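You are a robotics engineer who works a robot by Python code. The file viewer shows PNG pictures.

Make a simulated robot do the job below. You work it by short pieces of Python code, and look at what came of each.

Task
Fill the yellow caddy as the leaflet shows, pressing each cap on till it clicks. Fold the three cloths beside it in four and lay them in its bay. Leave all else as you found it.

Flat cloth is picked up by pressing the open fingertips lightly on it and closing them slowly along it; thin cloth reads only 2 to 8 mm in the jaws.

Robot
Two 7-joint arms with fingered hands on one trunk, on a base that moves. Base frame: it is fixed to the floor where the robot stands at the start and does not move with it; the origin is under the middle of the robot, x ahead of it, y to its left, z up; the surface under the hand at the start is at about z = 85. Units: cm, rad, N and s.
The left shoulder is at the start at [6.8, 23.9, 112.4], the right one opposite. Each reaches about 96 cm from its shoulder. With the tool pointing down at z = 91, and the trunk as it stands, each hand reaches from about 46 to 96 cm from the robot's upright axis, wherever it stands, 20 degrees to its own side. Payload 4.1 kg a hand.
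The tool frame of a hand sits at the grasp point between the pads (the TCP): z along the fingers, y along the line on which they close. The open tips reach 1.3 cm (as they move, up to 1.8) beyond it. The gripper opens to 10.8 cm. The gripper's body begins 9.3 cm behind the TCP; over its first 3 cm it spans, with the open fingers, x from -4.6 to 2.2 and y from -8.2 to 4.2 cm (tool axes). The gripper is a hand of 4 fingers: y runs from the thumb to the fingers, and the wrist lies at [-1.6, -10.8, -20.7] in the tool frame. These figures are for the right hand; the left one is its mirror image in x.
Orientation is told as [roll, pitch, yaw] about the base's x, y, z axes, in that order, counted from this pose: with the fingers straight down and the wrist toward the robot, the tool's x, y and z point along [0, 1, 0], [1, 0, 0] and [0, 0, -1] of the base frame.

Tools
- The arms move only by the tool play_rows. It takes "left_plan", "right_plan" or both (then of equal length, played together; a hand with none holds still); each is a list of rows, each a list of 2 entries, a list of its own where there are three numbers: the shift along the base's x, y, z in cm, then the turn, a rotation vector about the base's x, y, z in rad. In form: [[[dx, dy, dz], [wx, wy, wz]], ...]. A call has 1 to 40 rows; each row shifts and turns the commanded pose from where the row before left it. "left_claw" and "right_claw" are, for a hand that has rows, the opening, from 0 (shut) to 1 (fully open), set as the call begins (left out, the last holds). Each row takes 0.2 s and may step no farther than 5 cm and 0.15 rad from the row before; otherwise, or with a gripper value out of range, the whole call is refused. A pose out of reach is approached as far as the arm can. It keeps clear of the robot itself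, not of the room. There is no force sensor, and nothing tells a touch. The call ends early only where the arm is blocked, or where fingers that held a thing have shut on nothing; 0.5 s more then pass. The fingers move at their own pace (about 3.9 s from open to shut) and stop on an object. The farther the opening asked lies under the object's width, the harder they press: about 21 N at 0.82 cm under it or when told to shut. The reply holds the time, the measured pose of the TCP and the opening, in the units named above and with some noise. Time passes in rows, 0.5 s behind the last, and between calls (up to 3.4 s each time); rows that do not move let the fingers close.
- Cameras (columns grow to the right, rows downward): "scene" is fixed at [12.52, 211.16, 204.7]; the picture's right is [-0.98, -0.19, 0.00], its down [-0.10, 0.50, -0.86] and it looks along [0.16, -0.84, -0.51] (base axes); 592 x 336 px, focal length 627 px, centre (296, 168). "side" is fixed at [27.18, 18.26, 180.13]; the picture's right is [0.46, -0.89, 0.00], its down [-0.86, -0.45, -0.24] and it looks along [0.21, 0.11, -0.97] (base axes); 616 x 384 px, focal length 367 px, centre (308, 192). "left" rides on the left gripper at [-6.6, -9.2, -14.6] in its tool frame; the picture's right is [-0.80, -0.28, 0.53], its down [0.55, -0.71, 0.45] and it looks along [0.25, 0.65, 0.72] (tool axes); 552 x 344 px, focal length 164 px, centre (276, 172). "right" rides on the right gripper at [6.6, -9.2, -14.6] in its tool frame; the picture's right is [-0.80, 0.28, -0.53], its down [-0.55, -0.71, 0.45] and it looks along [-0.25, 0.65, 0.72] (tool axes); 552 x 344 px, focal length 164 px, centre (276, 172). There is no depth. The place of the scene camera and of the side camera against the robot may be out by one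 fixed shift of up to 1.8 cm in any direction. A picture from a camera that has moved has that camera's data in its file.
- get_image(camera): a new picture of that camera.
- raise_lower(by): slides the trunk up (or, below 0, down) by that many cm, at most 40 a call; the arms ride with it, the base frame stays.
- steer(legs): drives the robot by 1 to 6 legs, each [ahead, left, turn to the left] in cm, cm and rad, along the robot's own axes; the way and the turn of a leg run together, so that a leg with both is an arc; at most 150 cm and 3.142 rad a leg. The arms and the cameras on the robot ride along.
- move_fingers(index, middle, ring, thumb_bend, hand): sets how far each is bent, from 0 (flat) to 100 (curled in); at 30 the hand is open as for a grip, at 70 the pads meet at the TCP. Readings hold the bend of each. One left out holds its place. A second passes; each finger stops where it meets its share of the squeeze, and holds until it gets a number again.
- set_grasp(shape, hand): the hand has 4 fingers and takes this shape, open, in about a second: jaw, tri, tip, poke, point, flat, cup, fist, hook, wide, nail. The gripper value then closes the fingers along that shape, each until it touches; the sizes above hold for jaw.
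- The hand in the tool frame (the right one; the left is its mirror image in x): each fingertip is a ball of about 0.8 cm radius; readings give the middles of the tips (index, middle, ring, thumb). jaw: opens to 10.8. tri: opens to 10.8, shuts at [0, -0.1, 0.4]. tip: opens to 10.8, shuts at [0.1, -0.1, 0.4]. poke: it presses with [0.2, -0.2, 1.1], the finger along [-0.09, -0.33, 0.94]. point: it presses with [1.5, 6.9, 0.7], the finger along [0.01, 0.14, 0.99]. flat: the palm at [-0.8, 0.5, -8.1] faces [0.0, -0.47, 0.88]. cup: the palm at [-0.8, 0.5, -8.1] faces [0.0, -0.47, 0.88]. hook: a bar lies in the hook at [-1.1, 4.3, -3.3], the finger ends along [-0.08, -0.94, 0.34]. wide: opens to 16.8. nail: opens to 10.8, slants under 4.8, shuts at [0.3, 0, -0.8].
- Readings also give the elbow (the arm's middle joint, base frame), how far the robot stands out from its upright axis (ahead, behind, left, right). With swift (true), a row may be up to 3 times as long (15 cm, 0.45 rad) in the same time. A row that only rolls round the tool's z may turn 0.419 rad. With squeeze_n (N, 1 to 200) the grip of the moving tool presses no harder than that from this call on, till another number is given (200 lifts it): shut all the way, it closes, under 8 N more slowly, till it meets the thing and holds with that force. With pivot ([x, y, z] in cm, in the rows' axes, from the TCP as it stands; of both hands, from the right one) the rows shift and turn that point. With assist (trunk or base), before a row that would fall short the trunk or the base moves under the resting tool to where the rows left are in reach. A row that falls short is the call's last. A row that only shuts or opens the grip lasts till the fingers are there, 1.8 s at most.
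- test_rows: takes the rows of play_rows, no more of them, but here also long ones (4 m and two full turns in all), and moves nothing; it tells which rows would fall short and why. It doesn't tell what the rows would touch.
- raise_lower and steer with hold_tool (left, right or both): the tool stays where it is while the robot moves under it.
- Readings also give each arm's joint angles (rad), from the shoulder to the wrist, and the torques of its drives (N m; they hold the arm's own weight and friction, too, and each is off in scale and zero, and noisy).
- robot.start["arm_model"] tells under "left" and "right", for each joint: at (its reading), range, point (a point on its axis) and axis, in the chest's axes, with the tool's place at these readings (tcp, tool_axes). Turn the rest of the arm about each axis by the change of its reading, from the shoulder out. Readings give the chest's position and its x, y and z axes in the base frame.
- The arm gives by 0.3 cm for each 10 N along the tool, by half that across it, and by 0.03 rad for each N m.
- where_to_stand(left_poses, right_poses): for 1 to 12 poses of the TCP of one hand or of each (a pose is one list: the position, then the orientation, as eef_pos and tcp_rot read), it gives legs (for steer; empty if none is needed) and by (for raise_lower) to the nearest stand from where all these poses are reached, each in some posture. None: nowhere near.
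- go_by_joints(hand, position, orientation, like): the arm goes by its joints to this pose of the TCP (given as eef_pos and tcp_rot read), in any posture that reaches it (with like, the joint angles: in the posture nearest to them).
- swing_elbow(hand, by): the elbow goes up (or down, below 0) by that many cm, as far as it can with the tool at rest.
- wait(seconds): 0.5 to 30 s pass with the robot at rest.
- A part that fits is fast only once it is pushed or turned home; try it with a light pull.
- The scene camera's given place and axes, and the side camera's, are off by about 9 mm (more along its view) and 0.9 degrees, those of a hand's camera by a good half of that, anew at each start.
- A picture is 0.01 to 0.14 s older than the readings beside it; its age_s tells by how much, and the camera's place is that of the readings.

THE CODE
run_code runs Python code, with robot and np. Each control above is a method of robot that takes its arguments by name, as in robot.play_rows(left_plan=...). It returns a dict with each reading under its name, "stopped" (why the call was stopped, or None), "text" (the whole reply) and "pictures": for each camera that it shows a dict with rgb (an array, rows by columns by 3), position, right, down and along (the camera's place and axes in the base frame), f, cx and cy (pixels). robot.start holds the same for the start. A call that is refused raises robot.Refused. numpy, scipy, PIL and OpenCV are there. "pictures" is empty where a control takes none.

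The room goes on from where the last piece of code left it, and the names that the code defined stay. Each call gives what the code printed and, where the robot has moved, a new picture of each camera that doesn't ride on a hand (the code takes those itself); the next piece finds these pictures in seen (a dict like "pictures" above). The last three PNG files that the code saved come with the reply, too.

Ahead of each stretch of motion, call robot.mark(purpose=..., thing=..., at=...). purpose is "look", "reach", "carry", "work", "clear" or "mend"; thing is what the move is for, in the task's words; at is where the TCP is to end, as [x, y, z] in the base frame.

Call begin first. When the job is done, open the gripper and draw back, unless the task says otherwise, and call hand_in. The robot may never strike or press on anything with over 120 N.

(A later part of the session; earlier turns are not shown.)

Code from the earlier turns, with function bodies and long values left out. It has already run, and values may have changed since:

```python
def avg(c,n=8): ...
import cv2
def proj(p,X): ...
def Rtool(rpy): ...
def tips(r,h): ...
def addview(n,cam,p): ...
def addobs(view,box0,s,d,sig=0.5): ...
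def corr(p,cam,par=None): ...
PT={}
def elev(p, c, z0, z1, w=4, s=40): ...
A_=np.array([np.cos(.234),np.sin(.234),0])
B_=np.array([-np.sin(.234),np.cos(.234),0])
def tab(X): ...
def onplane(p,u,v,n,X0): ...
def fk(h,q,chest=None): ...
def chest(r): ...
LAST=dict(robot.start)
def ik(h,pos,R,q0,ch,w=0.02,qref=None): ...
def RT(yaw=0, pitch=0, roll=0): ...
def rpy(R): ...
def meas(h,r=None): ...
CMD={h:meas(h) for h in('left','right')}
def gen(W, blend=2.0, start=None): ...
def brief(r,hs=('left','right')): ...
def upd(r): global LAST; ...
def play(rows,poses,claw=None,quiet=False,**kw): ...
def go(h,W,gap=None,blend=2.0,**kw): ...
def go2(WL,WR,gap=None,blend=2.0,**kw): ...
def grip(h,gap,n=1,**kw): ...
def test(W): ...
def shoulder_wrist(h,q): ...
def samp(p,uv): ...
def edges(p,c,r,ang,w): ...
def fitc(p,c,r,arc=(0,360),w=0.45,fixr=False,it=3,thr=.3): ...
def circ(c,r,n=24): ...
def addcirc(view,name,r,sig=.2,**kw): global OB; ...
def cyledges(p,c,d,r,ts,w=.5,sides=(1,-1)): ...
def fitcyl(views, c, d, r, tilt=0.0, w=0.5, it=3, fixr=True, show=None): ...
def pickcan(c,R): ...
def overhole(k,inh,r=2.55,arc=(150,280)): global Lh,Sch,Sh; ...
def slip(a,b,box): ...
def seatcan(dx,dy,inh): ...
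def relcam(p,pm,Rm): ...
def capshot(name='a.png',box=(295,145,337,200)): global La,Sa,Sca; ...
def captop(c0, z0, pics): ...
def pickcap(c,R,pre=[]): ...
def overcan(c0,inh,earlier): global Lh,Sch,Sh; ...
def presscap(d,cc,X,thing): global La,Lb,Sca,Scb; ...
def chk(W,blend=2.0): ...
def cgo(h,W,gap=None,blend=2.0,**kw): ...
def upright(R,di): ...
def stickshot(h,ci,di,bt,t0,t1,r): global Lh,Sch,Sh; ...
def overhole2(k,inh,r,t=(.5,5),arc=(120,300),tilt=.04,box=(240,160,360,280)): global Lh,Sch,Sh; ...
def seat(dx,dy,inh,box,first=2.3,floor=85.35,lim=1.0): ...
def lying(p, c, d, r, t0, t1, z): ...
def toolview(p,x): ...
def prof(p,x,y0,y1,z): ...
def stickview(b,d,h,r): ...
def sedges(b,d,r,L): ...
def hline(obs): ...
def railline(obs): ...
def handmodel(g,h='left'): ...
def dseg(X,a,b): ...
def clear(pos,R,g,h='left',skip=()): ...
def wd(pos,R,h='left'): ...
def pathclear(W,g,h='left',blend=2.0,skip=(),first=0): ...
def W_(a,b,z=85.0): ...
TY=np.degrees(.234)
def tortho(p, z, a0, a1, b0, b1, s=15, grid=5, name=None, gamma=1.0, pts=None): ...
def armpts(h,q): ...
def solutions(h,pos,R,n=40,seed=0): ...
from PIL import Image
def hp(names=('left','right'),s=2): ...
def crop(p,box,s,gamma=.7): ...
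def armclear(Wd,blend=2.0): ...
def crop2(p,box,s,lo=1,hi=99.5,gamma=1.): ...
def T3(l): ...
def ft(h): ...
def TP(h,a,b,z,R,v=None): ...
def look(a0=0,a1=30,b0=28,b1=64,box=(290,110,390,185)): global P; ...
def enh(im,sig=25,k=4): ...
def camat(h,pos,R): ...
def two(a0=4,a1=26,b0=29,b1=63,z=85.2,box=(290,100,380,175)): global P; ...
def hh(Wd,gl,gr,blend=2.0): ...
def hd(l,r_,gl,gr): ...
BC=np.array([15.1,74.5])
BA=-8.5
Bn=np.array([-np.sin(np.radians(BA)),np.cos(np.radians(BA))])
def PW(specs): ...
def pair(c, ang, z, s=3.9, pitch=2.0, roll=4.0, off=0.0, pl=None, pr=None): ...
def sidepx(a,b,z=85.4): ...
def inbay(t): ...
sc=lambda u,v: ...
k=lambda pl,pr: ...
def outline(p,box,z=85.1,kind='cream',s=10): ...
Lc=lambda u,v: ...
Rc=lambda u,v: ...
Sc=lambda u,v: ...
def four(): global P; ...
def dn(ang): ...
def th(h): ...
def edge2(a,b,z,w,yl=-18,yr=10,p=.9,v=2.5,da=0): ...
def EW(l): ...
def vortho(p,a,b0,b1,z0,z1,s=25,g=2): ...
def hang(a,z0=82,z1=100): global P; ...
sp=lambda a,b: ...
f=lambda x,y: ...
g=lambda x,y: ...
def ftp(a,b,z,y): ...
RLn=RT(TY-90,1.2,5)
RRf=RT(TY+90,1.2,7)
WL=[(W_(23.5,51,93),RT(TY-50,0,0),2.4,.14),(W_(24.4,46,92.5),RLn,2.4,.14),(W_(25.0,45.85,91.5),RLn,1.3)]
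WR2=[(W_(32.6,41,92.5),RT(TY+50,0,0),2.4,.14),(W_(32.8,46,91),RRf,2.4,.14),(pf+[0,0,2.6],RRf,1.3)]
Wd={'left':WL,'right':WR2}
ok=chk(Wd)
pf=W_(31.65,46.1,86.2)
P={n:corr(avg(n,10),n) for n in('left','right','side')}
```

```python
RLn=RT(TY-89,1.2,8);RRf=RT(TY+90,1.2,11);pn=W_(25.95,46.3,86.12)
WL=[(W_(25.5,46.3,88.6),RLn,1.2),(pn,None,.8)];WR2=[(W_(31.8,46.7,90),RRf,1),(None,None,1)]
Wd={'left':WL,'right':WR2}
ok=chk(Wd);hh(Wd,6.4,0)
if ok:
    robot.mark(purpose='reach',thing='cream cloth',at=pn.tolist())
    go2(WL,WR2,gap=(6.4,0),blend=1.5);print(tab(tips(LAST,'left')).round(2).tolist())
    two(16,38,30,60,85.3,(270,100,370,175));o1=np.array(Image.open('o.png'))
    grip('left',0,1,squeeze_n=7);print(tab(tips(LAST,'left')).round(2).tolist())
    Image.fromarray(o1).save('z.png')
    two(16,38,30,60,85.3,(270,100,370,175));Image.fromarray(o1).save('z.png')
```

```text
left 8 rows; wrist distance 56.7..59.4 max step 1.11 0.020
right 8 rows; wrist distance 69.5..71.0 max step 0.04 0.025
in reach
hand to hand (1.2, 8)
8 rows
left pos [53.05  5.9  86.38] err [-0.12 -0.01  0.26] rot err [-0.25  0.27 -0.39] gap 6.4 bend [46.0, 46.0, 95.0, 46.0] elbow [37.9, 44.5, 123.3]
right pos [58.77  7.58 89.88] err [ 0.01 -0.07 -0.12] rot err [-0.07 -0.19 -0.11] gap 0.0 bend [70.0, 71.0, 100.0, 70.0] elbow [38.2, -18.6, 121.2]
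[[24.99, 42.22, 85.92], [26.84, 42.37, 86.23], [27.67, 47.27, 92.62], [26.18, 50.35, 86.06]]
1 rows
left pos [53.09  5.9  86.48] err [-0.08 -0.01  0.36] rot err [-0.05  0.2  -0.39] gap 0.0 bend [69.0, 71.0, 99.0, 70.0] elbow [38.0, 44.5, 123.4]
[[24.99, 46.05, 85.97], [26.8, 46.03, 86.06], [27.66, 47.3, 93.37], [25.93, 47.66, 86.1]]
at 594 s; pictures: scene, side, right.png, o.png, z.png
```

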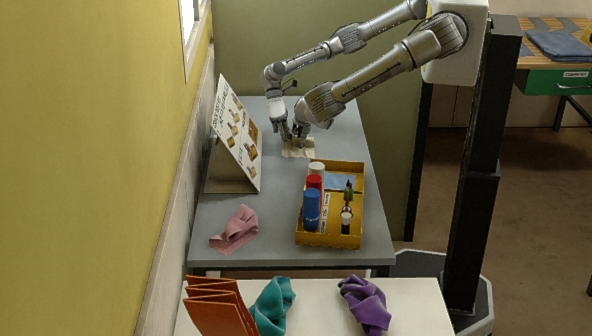

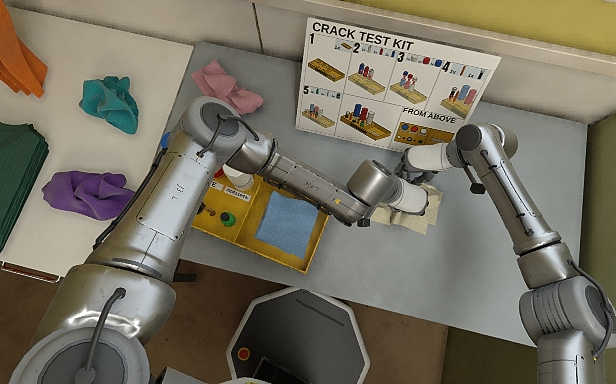

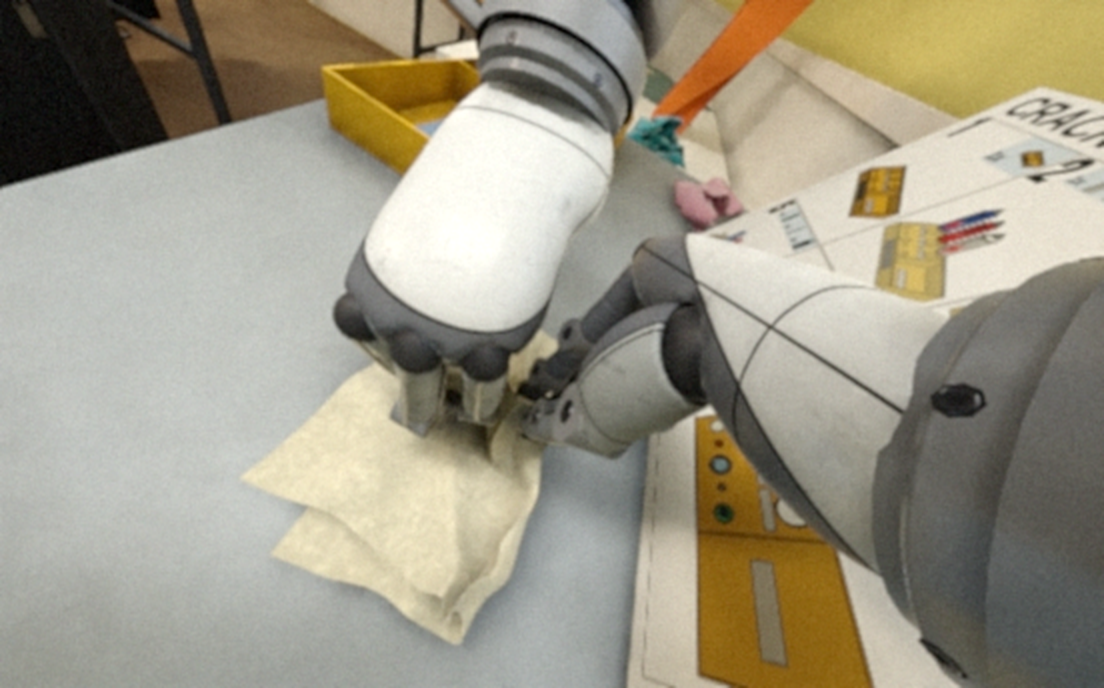

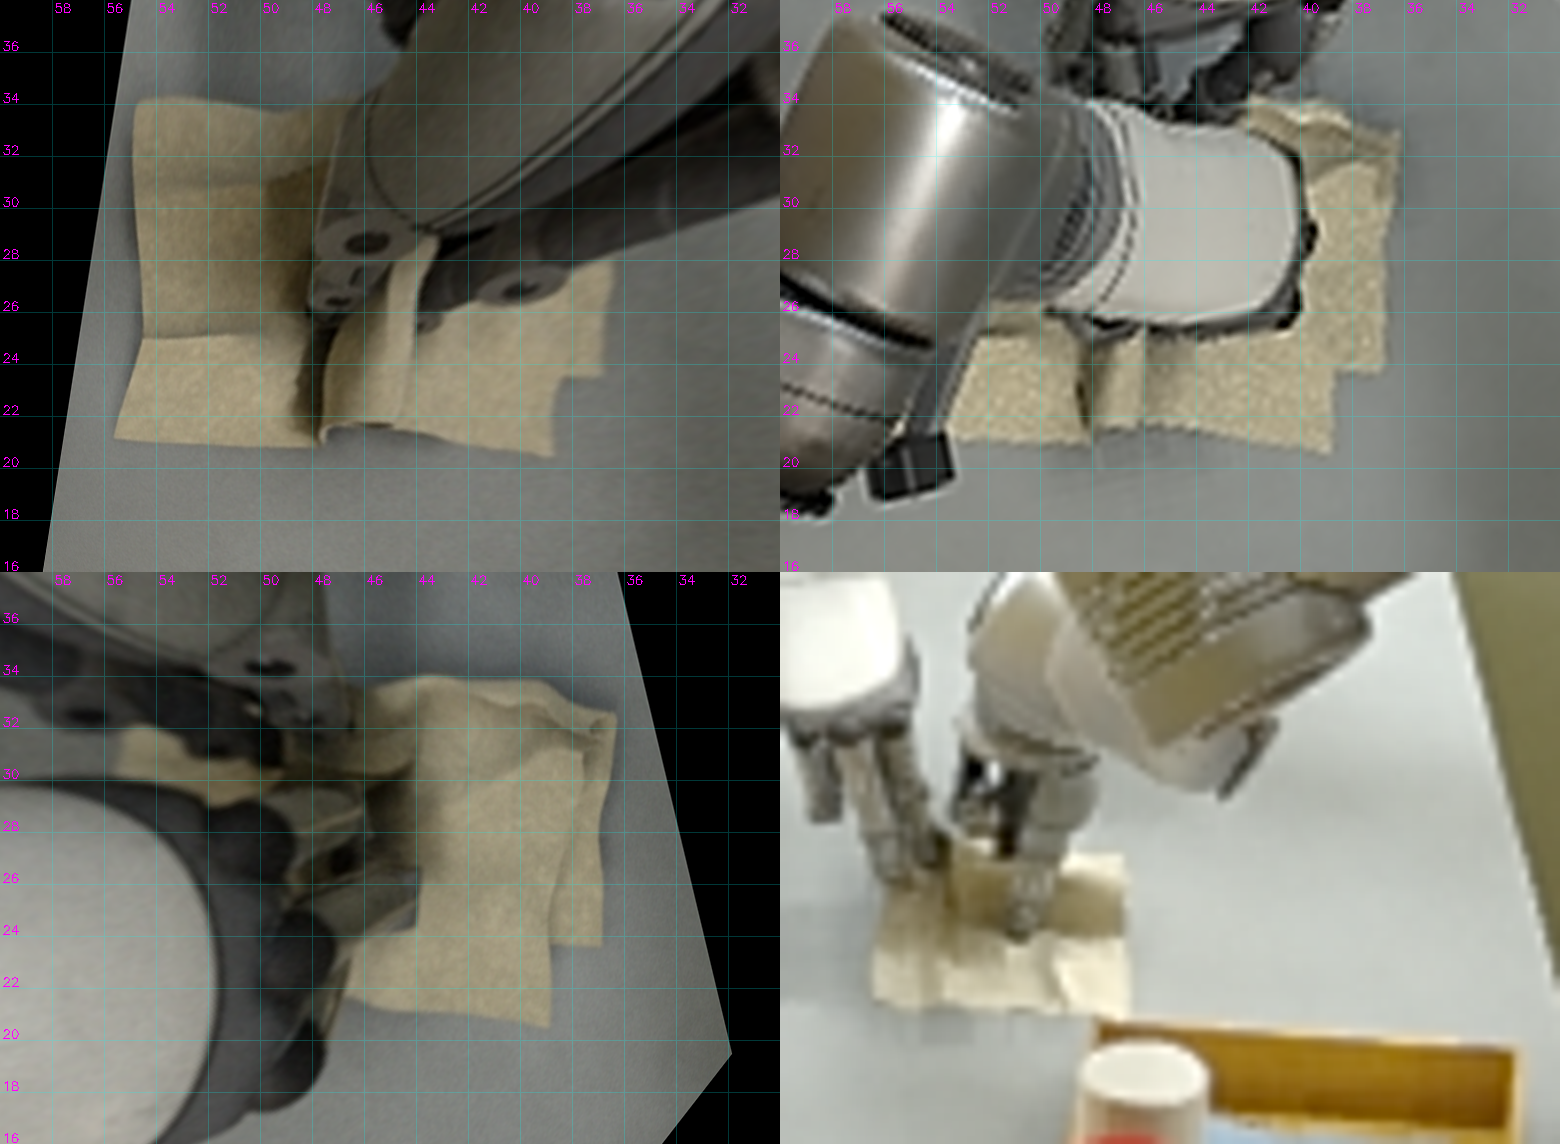

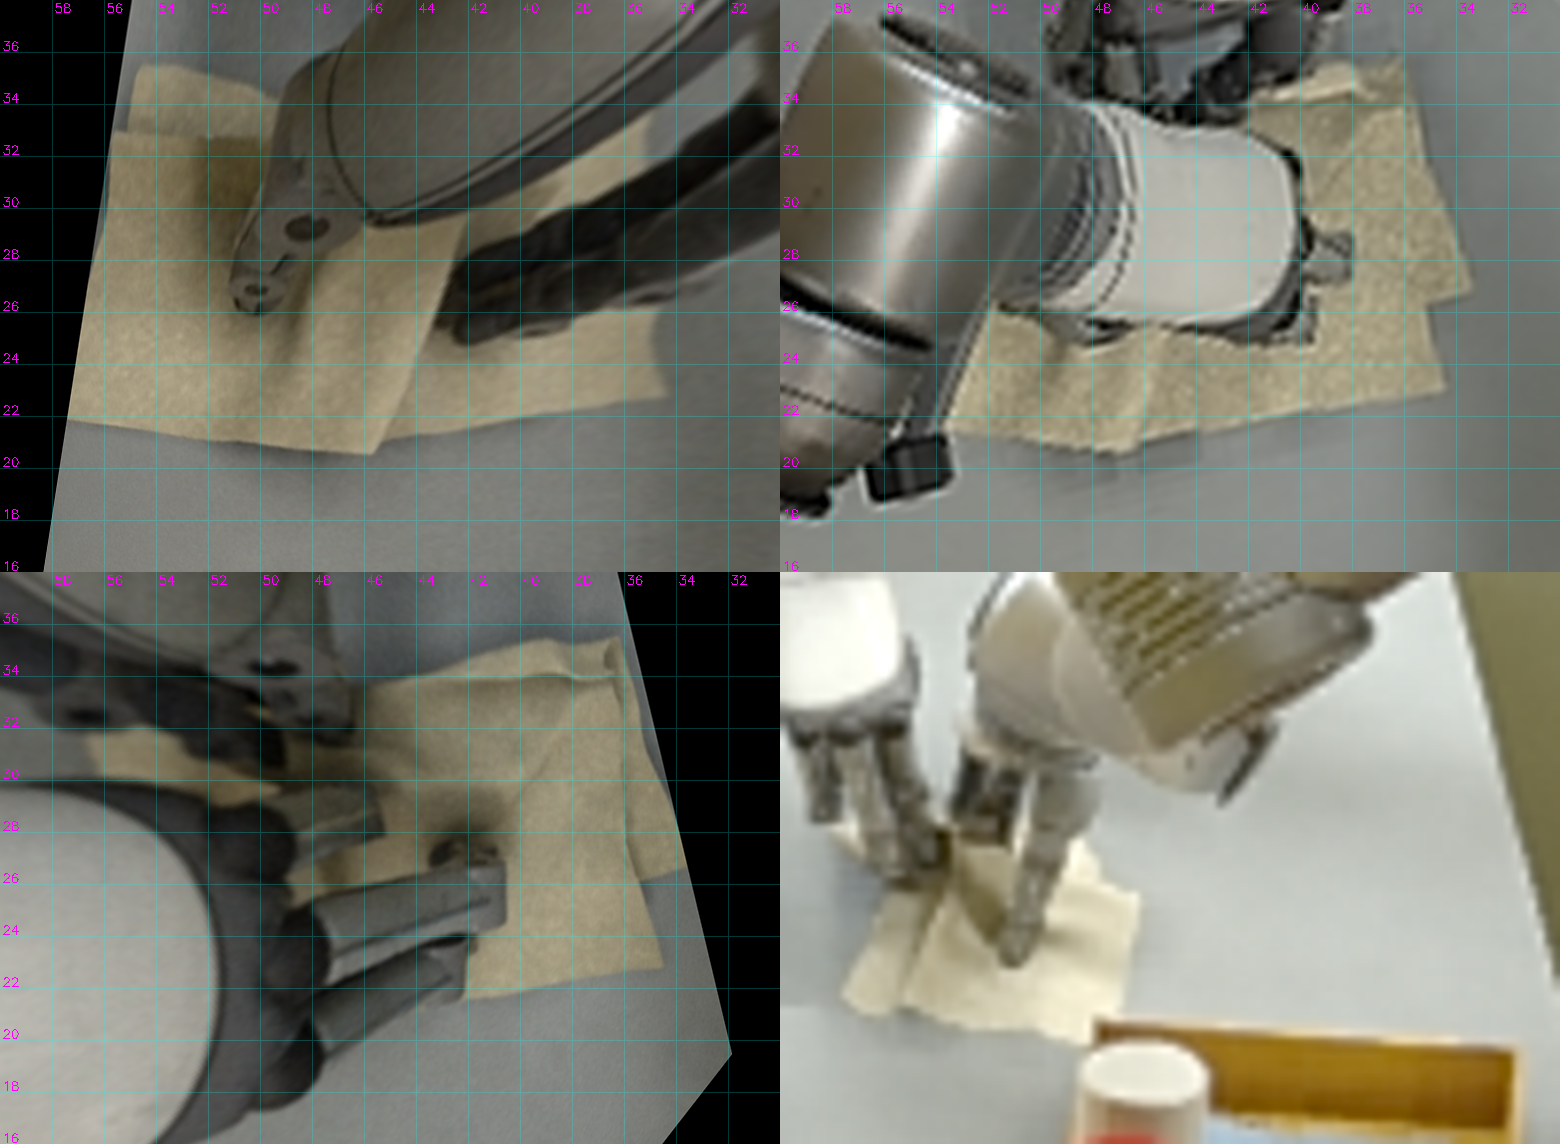

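```python
def pr2(a,b,z,ang=0,dz=1.7,s=3.05,pl=1.2,pr=1.2,rl=8,rr=11,v=1.3):
    d,n=dn(ang);c=np.array([a,b])
    return (W_(*(c-s*d-.5*n),z),RT(TY+ang-90,pl,rl),v),(W_(*(c+s*d+.5*n),z+dz),RT(TY+ang+90,pr,rr),v)
WL,WR2=EW([pr2(28.8,46.6,88.5,-1,dz=2.3,s=3.0,v=.8),pr2(27.6,47,92.5,-2,v=1.2)])
Wd={'left':WL,'right':WR2}
ok=chk(Wd);hh(Wd,0,0)
if ok:
    robot.mark(purpose='work',thing='cream cloth',at=WL[-1][0].tolist())
    go2(WL,WR2,squeeze_n=10)
    four();Image.fromarray(tortho(P['right'],85.3,16,36,32,52,45,1,gamma=.8)).save('z.png')
    for h in('left','right'): print(h,tab(tips(LAST,h)).round(2).tolist())
```

```text
left 9 rows; wrist distance 55.1..59.4 max step 1.11 0.011
right 9 rows; wrist distance 67.8..71.1 max step 0.95 0.005
in reach
hand to hand (1.2, 0)
9 rows
left pos [51.66  5.93 92.65] err [-0.06  0.05  0.15] rot err [-0.16  0.18 -0.02] gap 0.0 bend [70.0, 71.0, 100.0, 70.0] elbow [39.5, 46.5, 127.8]
right pos [57.56  7.96 94.16] err [ 0.06 -0.1  -0.04] rot err [ 0.31 -0.05  0.06] gap 0.0 bend [70.0, 71.0, 100.0, 70.0] elbow [37.8, -22.2, 121.7]
left [[23.57, 46.43, 92.12], [25.57, 46.37, 92.15], [26.22, 47.2, 99.94], [24.61, 48.01, 92.27]]
right [[29.61, 47.41, 93.95], [31.43, 47.66, 93.62], [34.75, 46.57, 100.55], [30.59, 46.06, 93.74]]
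at 597 s; pictures: scene, side, o.png, z.png
```

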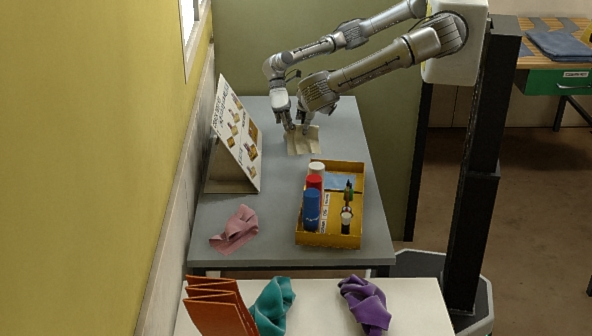

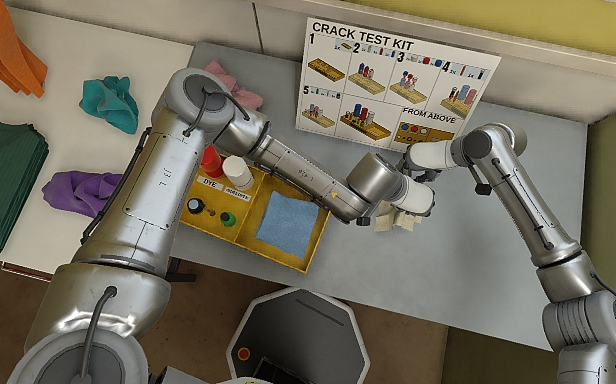

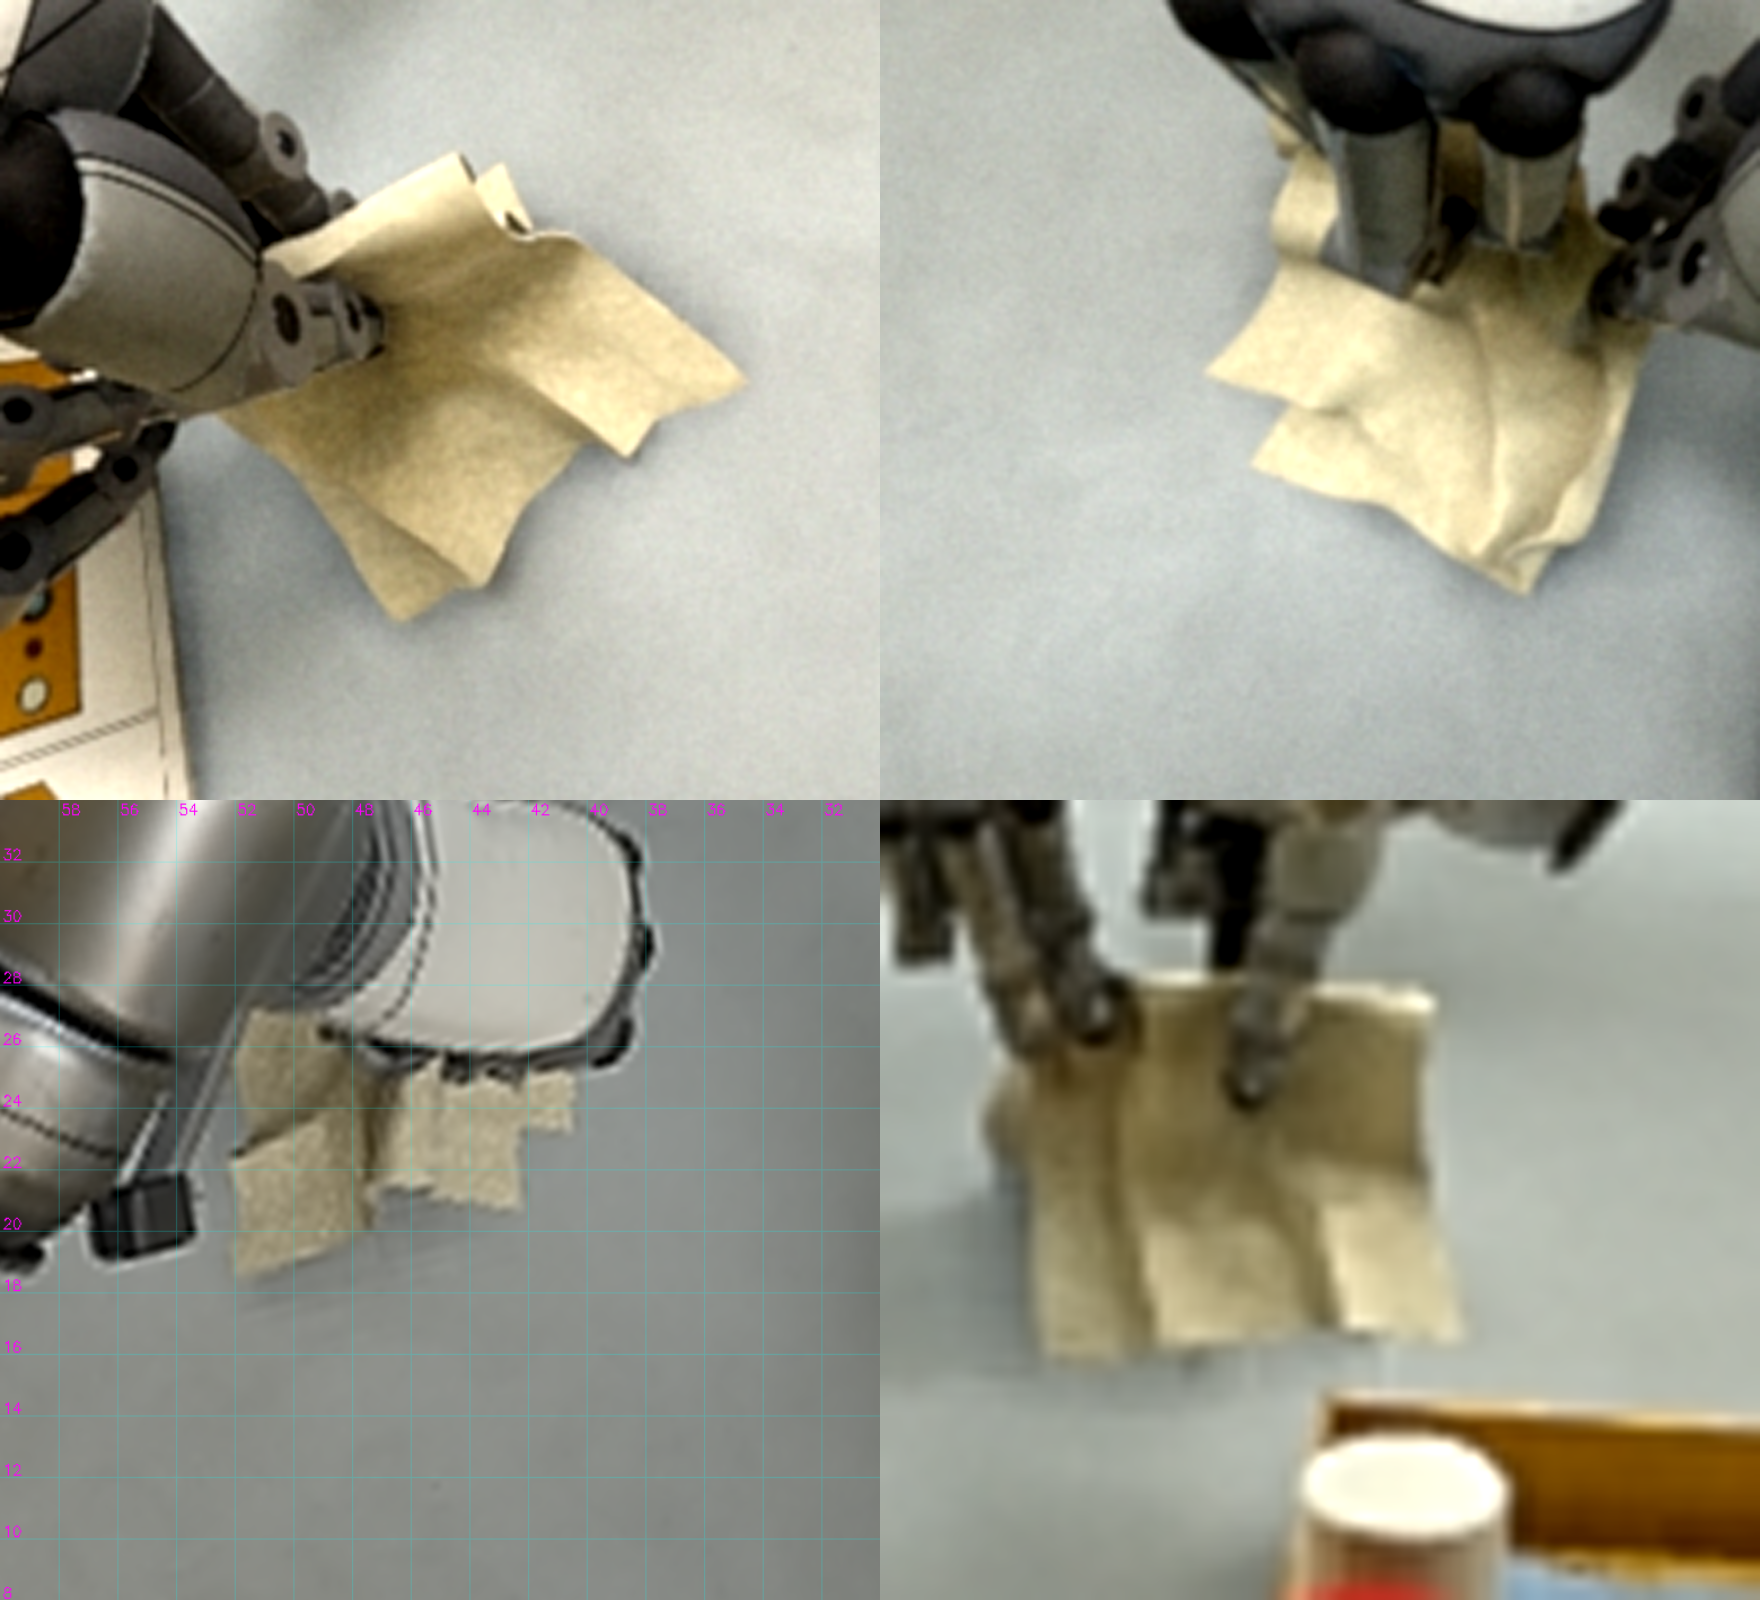

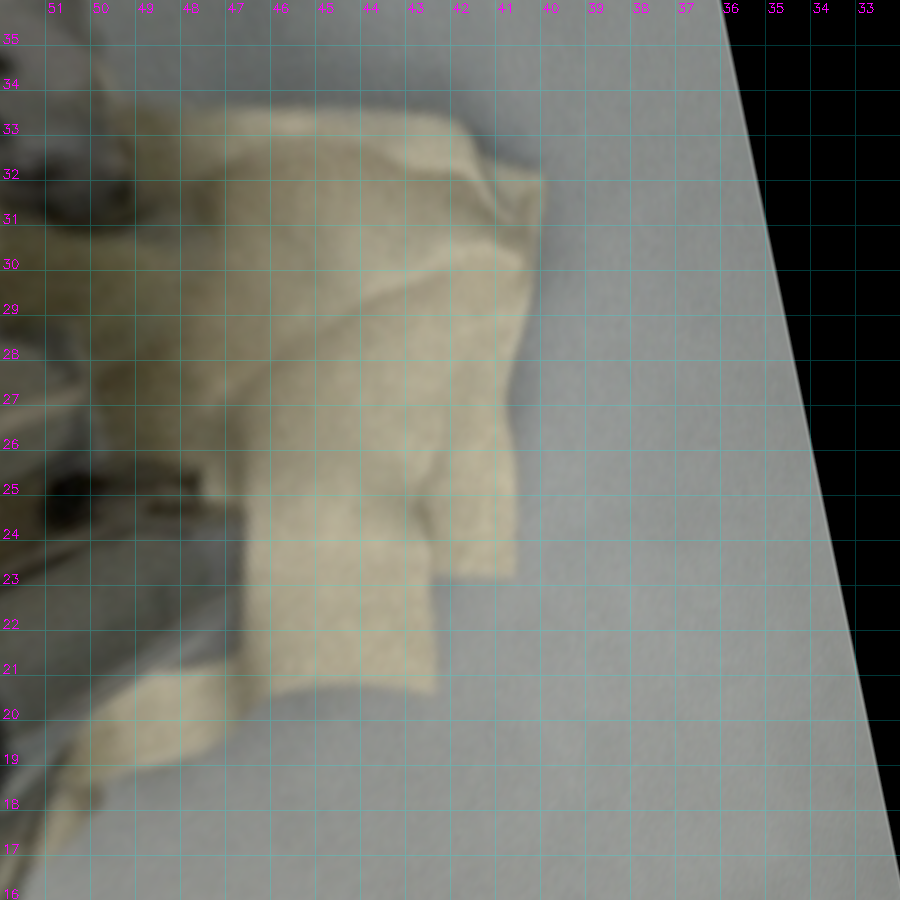

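```python
for n in('dF','dN','cNR','cFR','hDev','hBot'): print(n,inbay(tab(PT[n])))
Bd=dn(BA)[0]
def bay(u,z,pl,pr,lag=0,dz=1.7,v=1.5,x=1.5,rl=8,rr=10):
    c=np.array(BC)+x*Bd+u*Bn;l,r_=pr2(c[0],c[1],z-dz,BA,dz,3.05,pl,pr,rl,rr,v)
    return (l[0]-lag*(Bn[0]*A_+Bn[1]*B_),l[1],v),r_
L1=[pr2(25.5,49,97.0,-4,v=1.5),bay(-15,98.6,4,-4,v=2),bay(-9.4,97.9,6,-6,.3,1.5),bay(-3,93.3,6,-6,1.1,.8,1.4),bay(1.6,91.6,5,-2,1.5,.3,1.2),bay(3.8,89.3,3,2,1.6,0,.9)]
WL,WR2=EW(L1);Wd={'left':WL,'right':WR2}
print(chk(Wd));armclear(Wd);hh(Wd,0,0);pathclear(WL,0,'left');pathclear(WR2,0,'right')
print(clear(*WL[-1][:2],2.5,'left'),clear(*WR2[-1][:2],2.5,'right'))
Image.fromarray(tortho(P['side'],85.8,0,28,60,90,30,2)).save('z.png')
```

```text
dF [9.6, 9.6, 89.9]
dN [-9.4, 9.6, 89.9]
cNR [-10.0, -9.5, 89.9]
cFR [9.9, -9.6, 89.9]
hDev [5.9, 14.1, 88.9]
hBot [-4.9, 13.1, 88.9]
left 31 rows; wrist distance 38.7..55.0 max step 1.95 0.012
right 31 rows; wrist distance 53.8..67.8 max step 1.91 0.019
in reach
True
left arm clearance (np.float64(4.0), 'hDev', 31) ik err 0.00 end q [ 0.66  1.25 -1.78  2.07  0.05 -0.13  0.4 ] elbow [  9. 113. 131.]
right arm clearance (np.float64(13.0), 'rimlevel', 31) ik err 0.00 end q [ 0.81 -0.03 -1.25  1.3   1.12 -0.93 -0.34] elbow [  3.  39. 115.]
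hand to hand (2.1, 24)
least clearance ((np.float64(3.07), 'rim'), 19)
least clearance ((np.float64(1.74), 'rim'), 31)
(np.float64(3.79), 'hDev') (np.float64(0.94), 'rim')
at 597 s; pictures: scene, side, z.png
```

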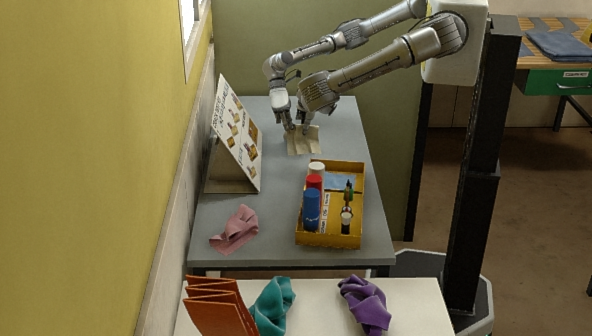

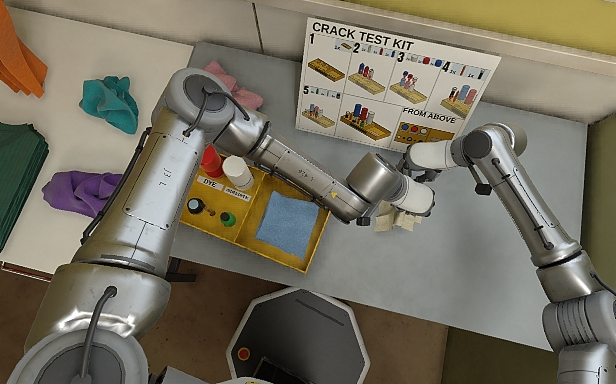

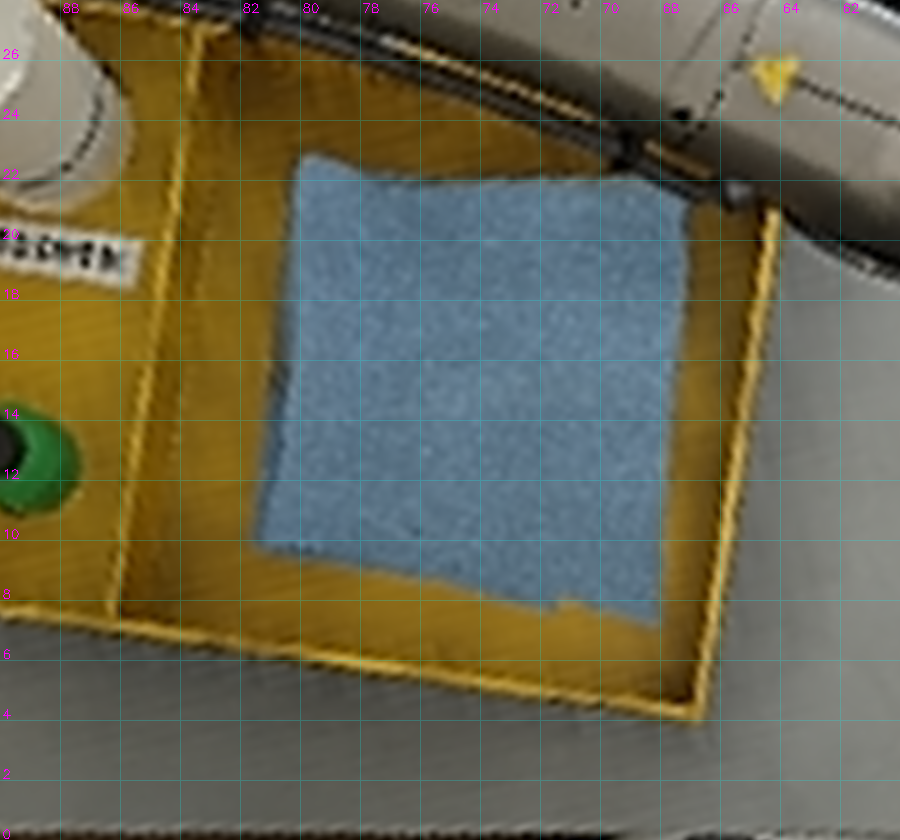

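```python
L1=[pr2(25.5,49,97.0,-4,v=1.5),bay(-15,98.6,4,-4,v=2),bay(-9.4,97.9,6,-6,.3,1.5),bay(-3,93.3,6,-4,1.1,.8,1.4),bay(1.8,91.6,4,4,1.5,.3,1.2),bay(4.1,89.3,2,10,1.6,0,.9)]
WL,WR2=EW(L1);Wd={'left':WL,'right':WR2}
ok=chk(Wd);armclear(Wd);hh(Wd,0,0);c=min(pathclear(WL,0,'left'),pathclear(WR2,0,'right'))
print(clear(*WL[-1][:2],2.5,'left'),clear(*WR2[-1][:2],2.5,'right'))
def bayview():
    global P
    P={n:corr(avg(n,5),n) for n in('left','right','side','scene')}
    a=tortho(P['left'],86.6,2,28,62,88,30,2);b=tortho(P['right'],86.6,2,28,62,88,30,2);s=tortho(P['side'],86.6,2,28,62,88,30,2)
    c=cv2.resize(crop(P['scene'],(300,145,375,215),10),(780,780))
    Image.fromarray(np.vstack([np.hstack([a,s]),np.hstack([b,c])])).save('o.png')
    Image.fromarray(np.hstack([crop2(P['left'],(180,110,420,344),4,2,99.5),crop2(P['right'],(70,110,310,344),4,2,99.5)])).save('z.png')
if ok and c>1.2:
    robot.mark(purpose='carry',thing='cream cloth',at=WL[-1][0].tolist())
    go2(WL,WR2);bayview()
```

```text
left 31 rows; wrist distance 38.7..55.0 max step 1.97 0.012
right 31 rows; wrist distance 53.9..67.8 max step 1.93 0.032
in reach
left arm clearance (np.float64(4.2), 'hDev', 31) ik err 0.00 end q [ 0.67  1.25 -1.79  2.08  0.06 -0.14  0.4 ] elbow [  9. 113. 132.]
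right arm clearance (np.float64(11.2), 'rimlevel', 31) ik err 0.00 end q [ 0.75 -0.   -1.21  1.33  1.19 -0.84 -0.47] elbow [  2.  38. 114.]
hand to hand (2.1, 30)
least clearance ((np.float64(3.05), 'rim'), 19)
least clearance ((np.float64(2.1), 'rim'), 31)
(np.float64(3.73), 'rim') (np.float64(1.05), 'rim')
31 rows
left pos [34.24 32.73 89.4 ] err [-0.12  0.05  0.1 ] rot err [-0.03  0.32 -0.23] gap 0.0 bend [70.0, 71.0, 100.0, 70.0] elbow [21.2, 67.3, 131.9]
right pos [40.17 35.74 89.28] err [-0.04 -0.05 -0.02] rot err [-0.19 -0.1  -0.04] gap 0.0 bend [70.0, 71.0, 100.0, 70.0] elbow [31.7, -8.6, 113.8]
at 604 s; pictures: scene, side, o.png, z.png
```

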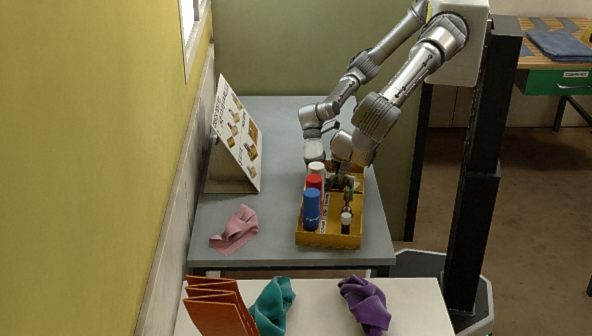

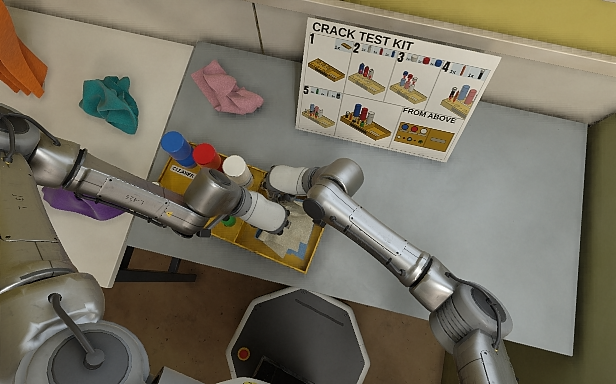

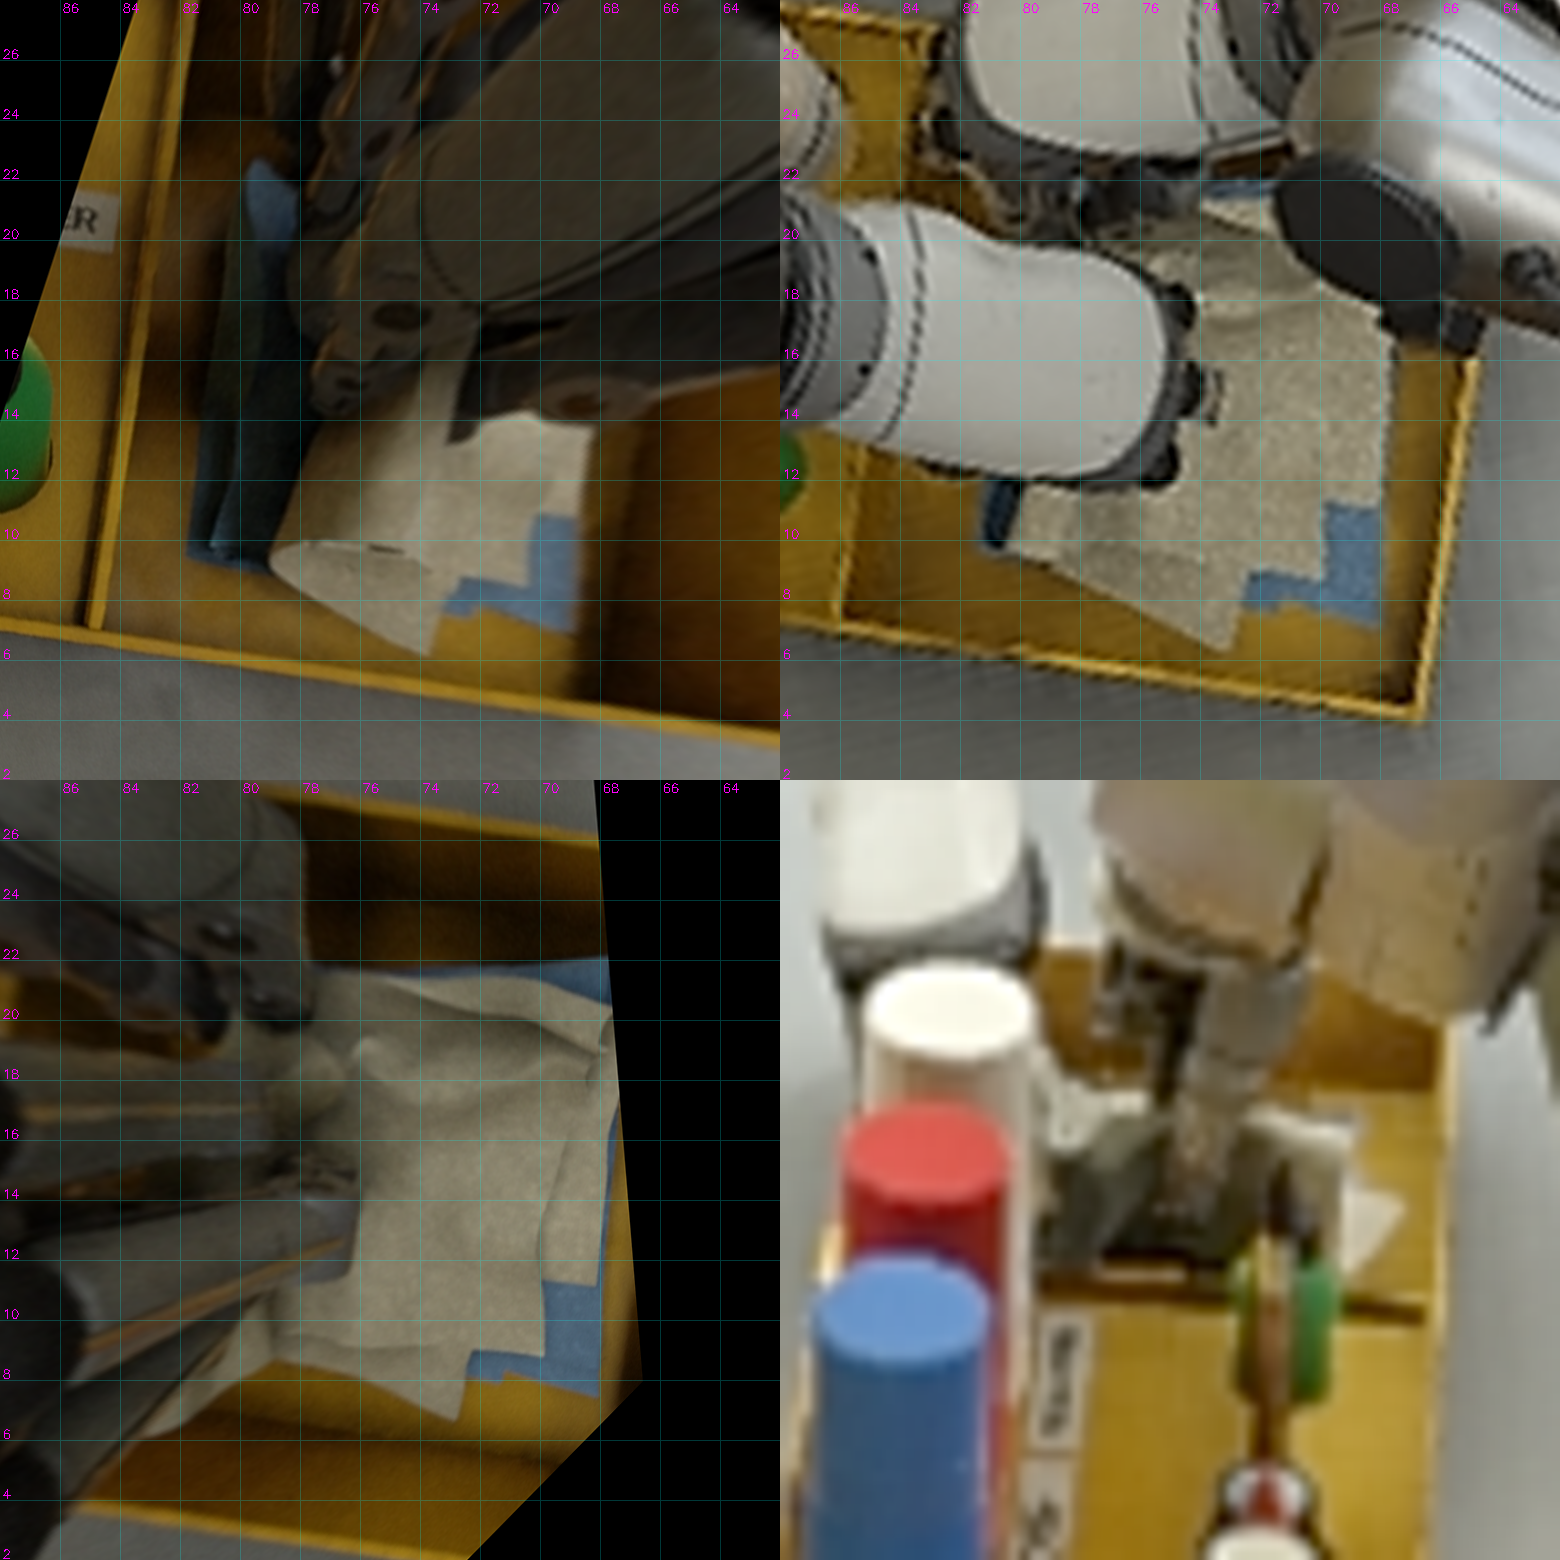

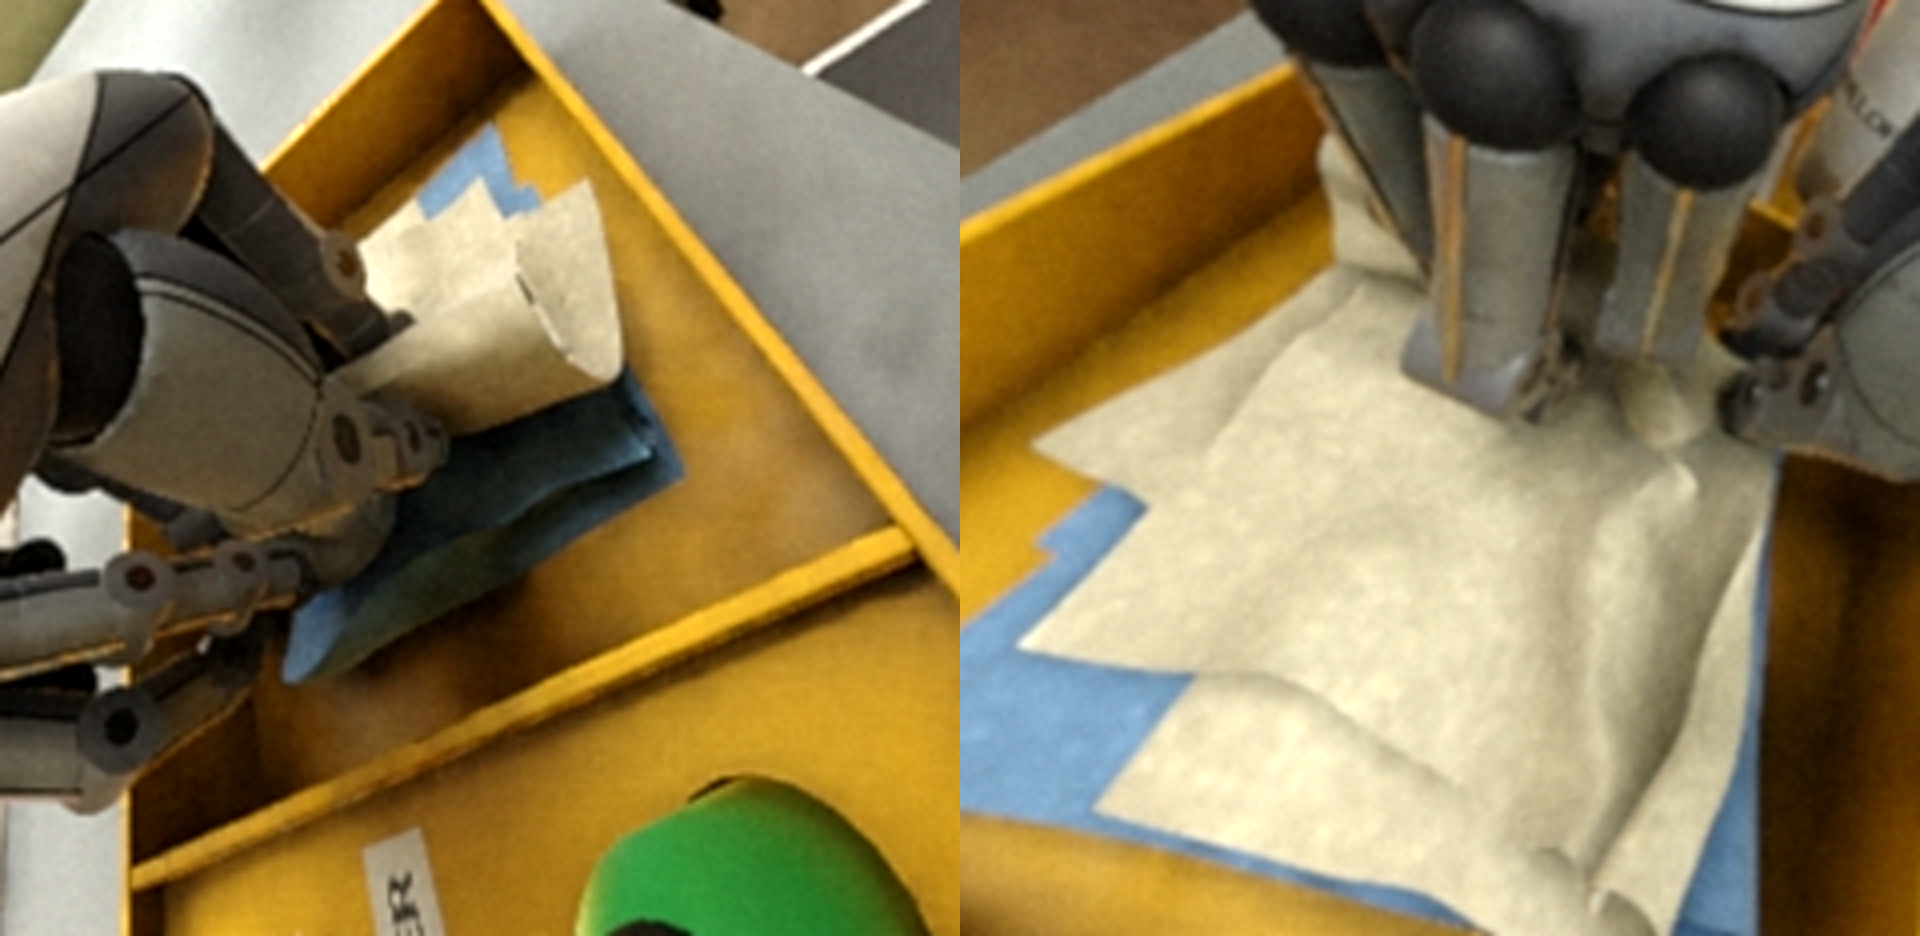

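```python
for n,t in(('TL',(6.4,73.2)),('TR',(8.9,69.9)),('BR',(11.2,68.1))): print(n,inbay((*t,86.6)))
for h in('left','right'): print(h,inbay(tab(CMD[h][0])),[inbay(t) for t in tab(tips(LAST,h))[[0,1,3]]])
def bp(x,u,z): return W_(*(np.array(BC)+x*Bd+u*Bn),z)
WL=[(bp(-1.7,3.0,88.4),RT(TY+BA-93,0,8),.6),(bp(-2.0,4.6,88.3),RT(TY+BA-98,-3,8),.6)]
WR2=[(bp(4.45,4.7,88.9),RT(TY+BA+87,14,10),.6),(bp(4.1,5.2,88.8),RT(TY+BA+82,18,10),.6)]
Wd={'left':WL,'right':WR2};print(chk(Wd));armclear(Wd);hh(Wd,0,0);pathclear(WL,0,'left');pathclear(WR2,0,'right')
print(clear(*WL[-1][:2],2.5,'left'),clear(*WR2[-1][:2],2.0,'right'))
```

```text
TL [-8.4, -2.6, 86.6]
TR [-5.5, -5.5, 86.6]
BR [-2.9, -6.9, 86.6]
left [-1.6, 2.0, 89.3] [[-2.6, 1.8, 88.9], [-0.6, 1.8, 88.9], [-1.6, 3.4, 89.0]]
right [4.6, 4.6, 89.3] [[3.4, 4.7, 89.1], [5.2, 5.0, 88.8], [4.4, 3.4, 88.7]]
left 7 rows; wrist distance 44.1..44.9 max step 0.59 0.037
right 7 rows; wrist distance 64.0..65.5 max step 0.22 0.041
in reach
True
left arm clearance (np.float64(3.5), 'hDev', 4) ik err 0.00 end q [ 0.86  1.24 -2.02  2.05  0.09 -0.12  0.33] elbow [ 12. 112. 134.]
right arm clearance (np.float64(8.6), 'rimlevel', 7) ik err 0.00 end q [ 0.63  0.04 -1.19  1.4   1.09 -0.68 -0.41] elbow [ -2.  36. 111.]
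hand to hand (1.9, 4)
least clearance ((np.float64(2.41), 'rim'), 7)
least clearance ((np.float64(1.79), 'rim'), 4)
(np.float64(1.2), 'rim') (np.float64(1.07), 'rim')
at 604 s; pictures: scene, side
```

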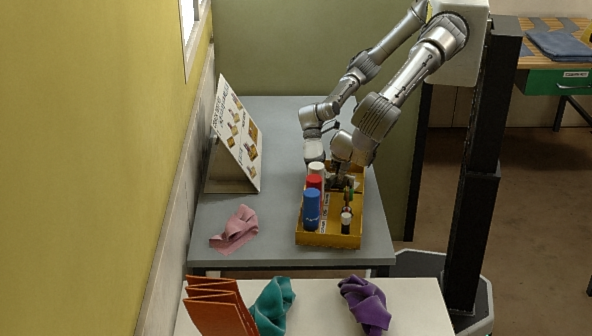

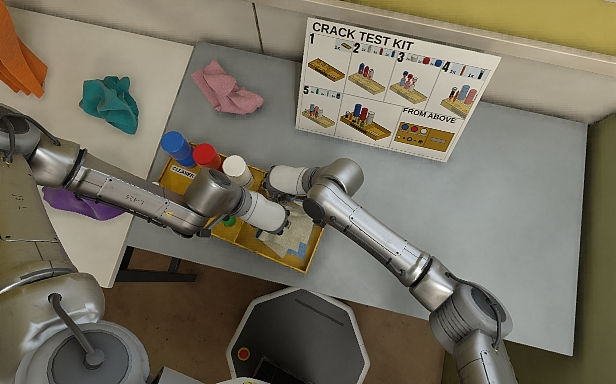

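```python
WL=[(bp(-1.7,2.5,88.35),RT(TY+BA-92,0,8),.6),(bp(-2.0,4.1,88.3),RT(TY+BA-97,-2,8),.5)]
WR2=[(bp(4.45,4.6,89.0),RT(TY+BA+88,12,10),.6),(bp(4.1,5.0,88.8),RT(TY+BA+83,17,10),.5)]
robot.mark(purpose='work',thing='cream cloth',at=WL[-1][0].tolist())
go2(WL,WR2,blend=1.5);bayview()
```

```text
7 rows
left pos [33.62 34.78 88.44] err [-0.11  0.05  0.14] rot err [-0.1   0.33  0.03] gap 0.0 bend [70.0, 71.0, 100.0, 70.0] elbow [23.8, 66.6, 134.0]
right pos [39.68 36.13 88.74] err [-0.05 -0.02 -0.06] rot err [ 0.01 -0.19  0.15] gap 0.0 bend [70.0, 71.0, 100.0, 70.0] elbow [28.7, -10.7, 111.1]
at 606 s; pictures: scene, side, o.png, z.png
```

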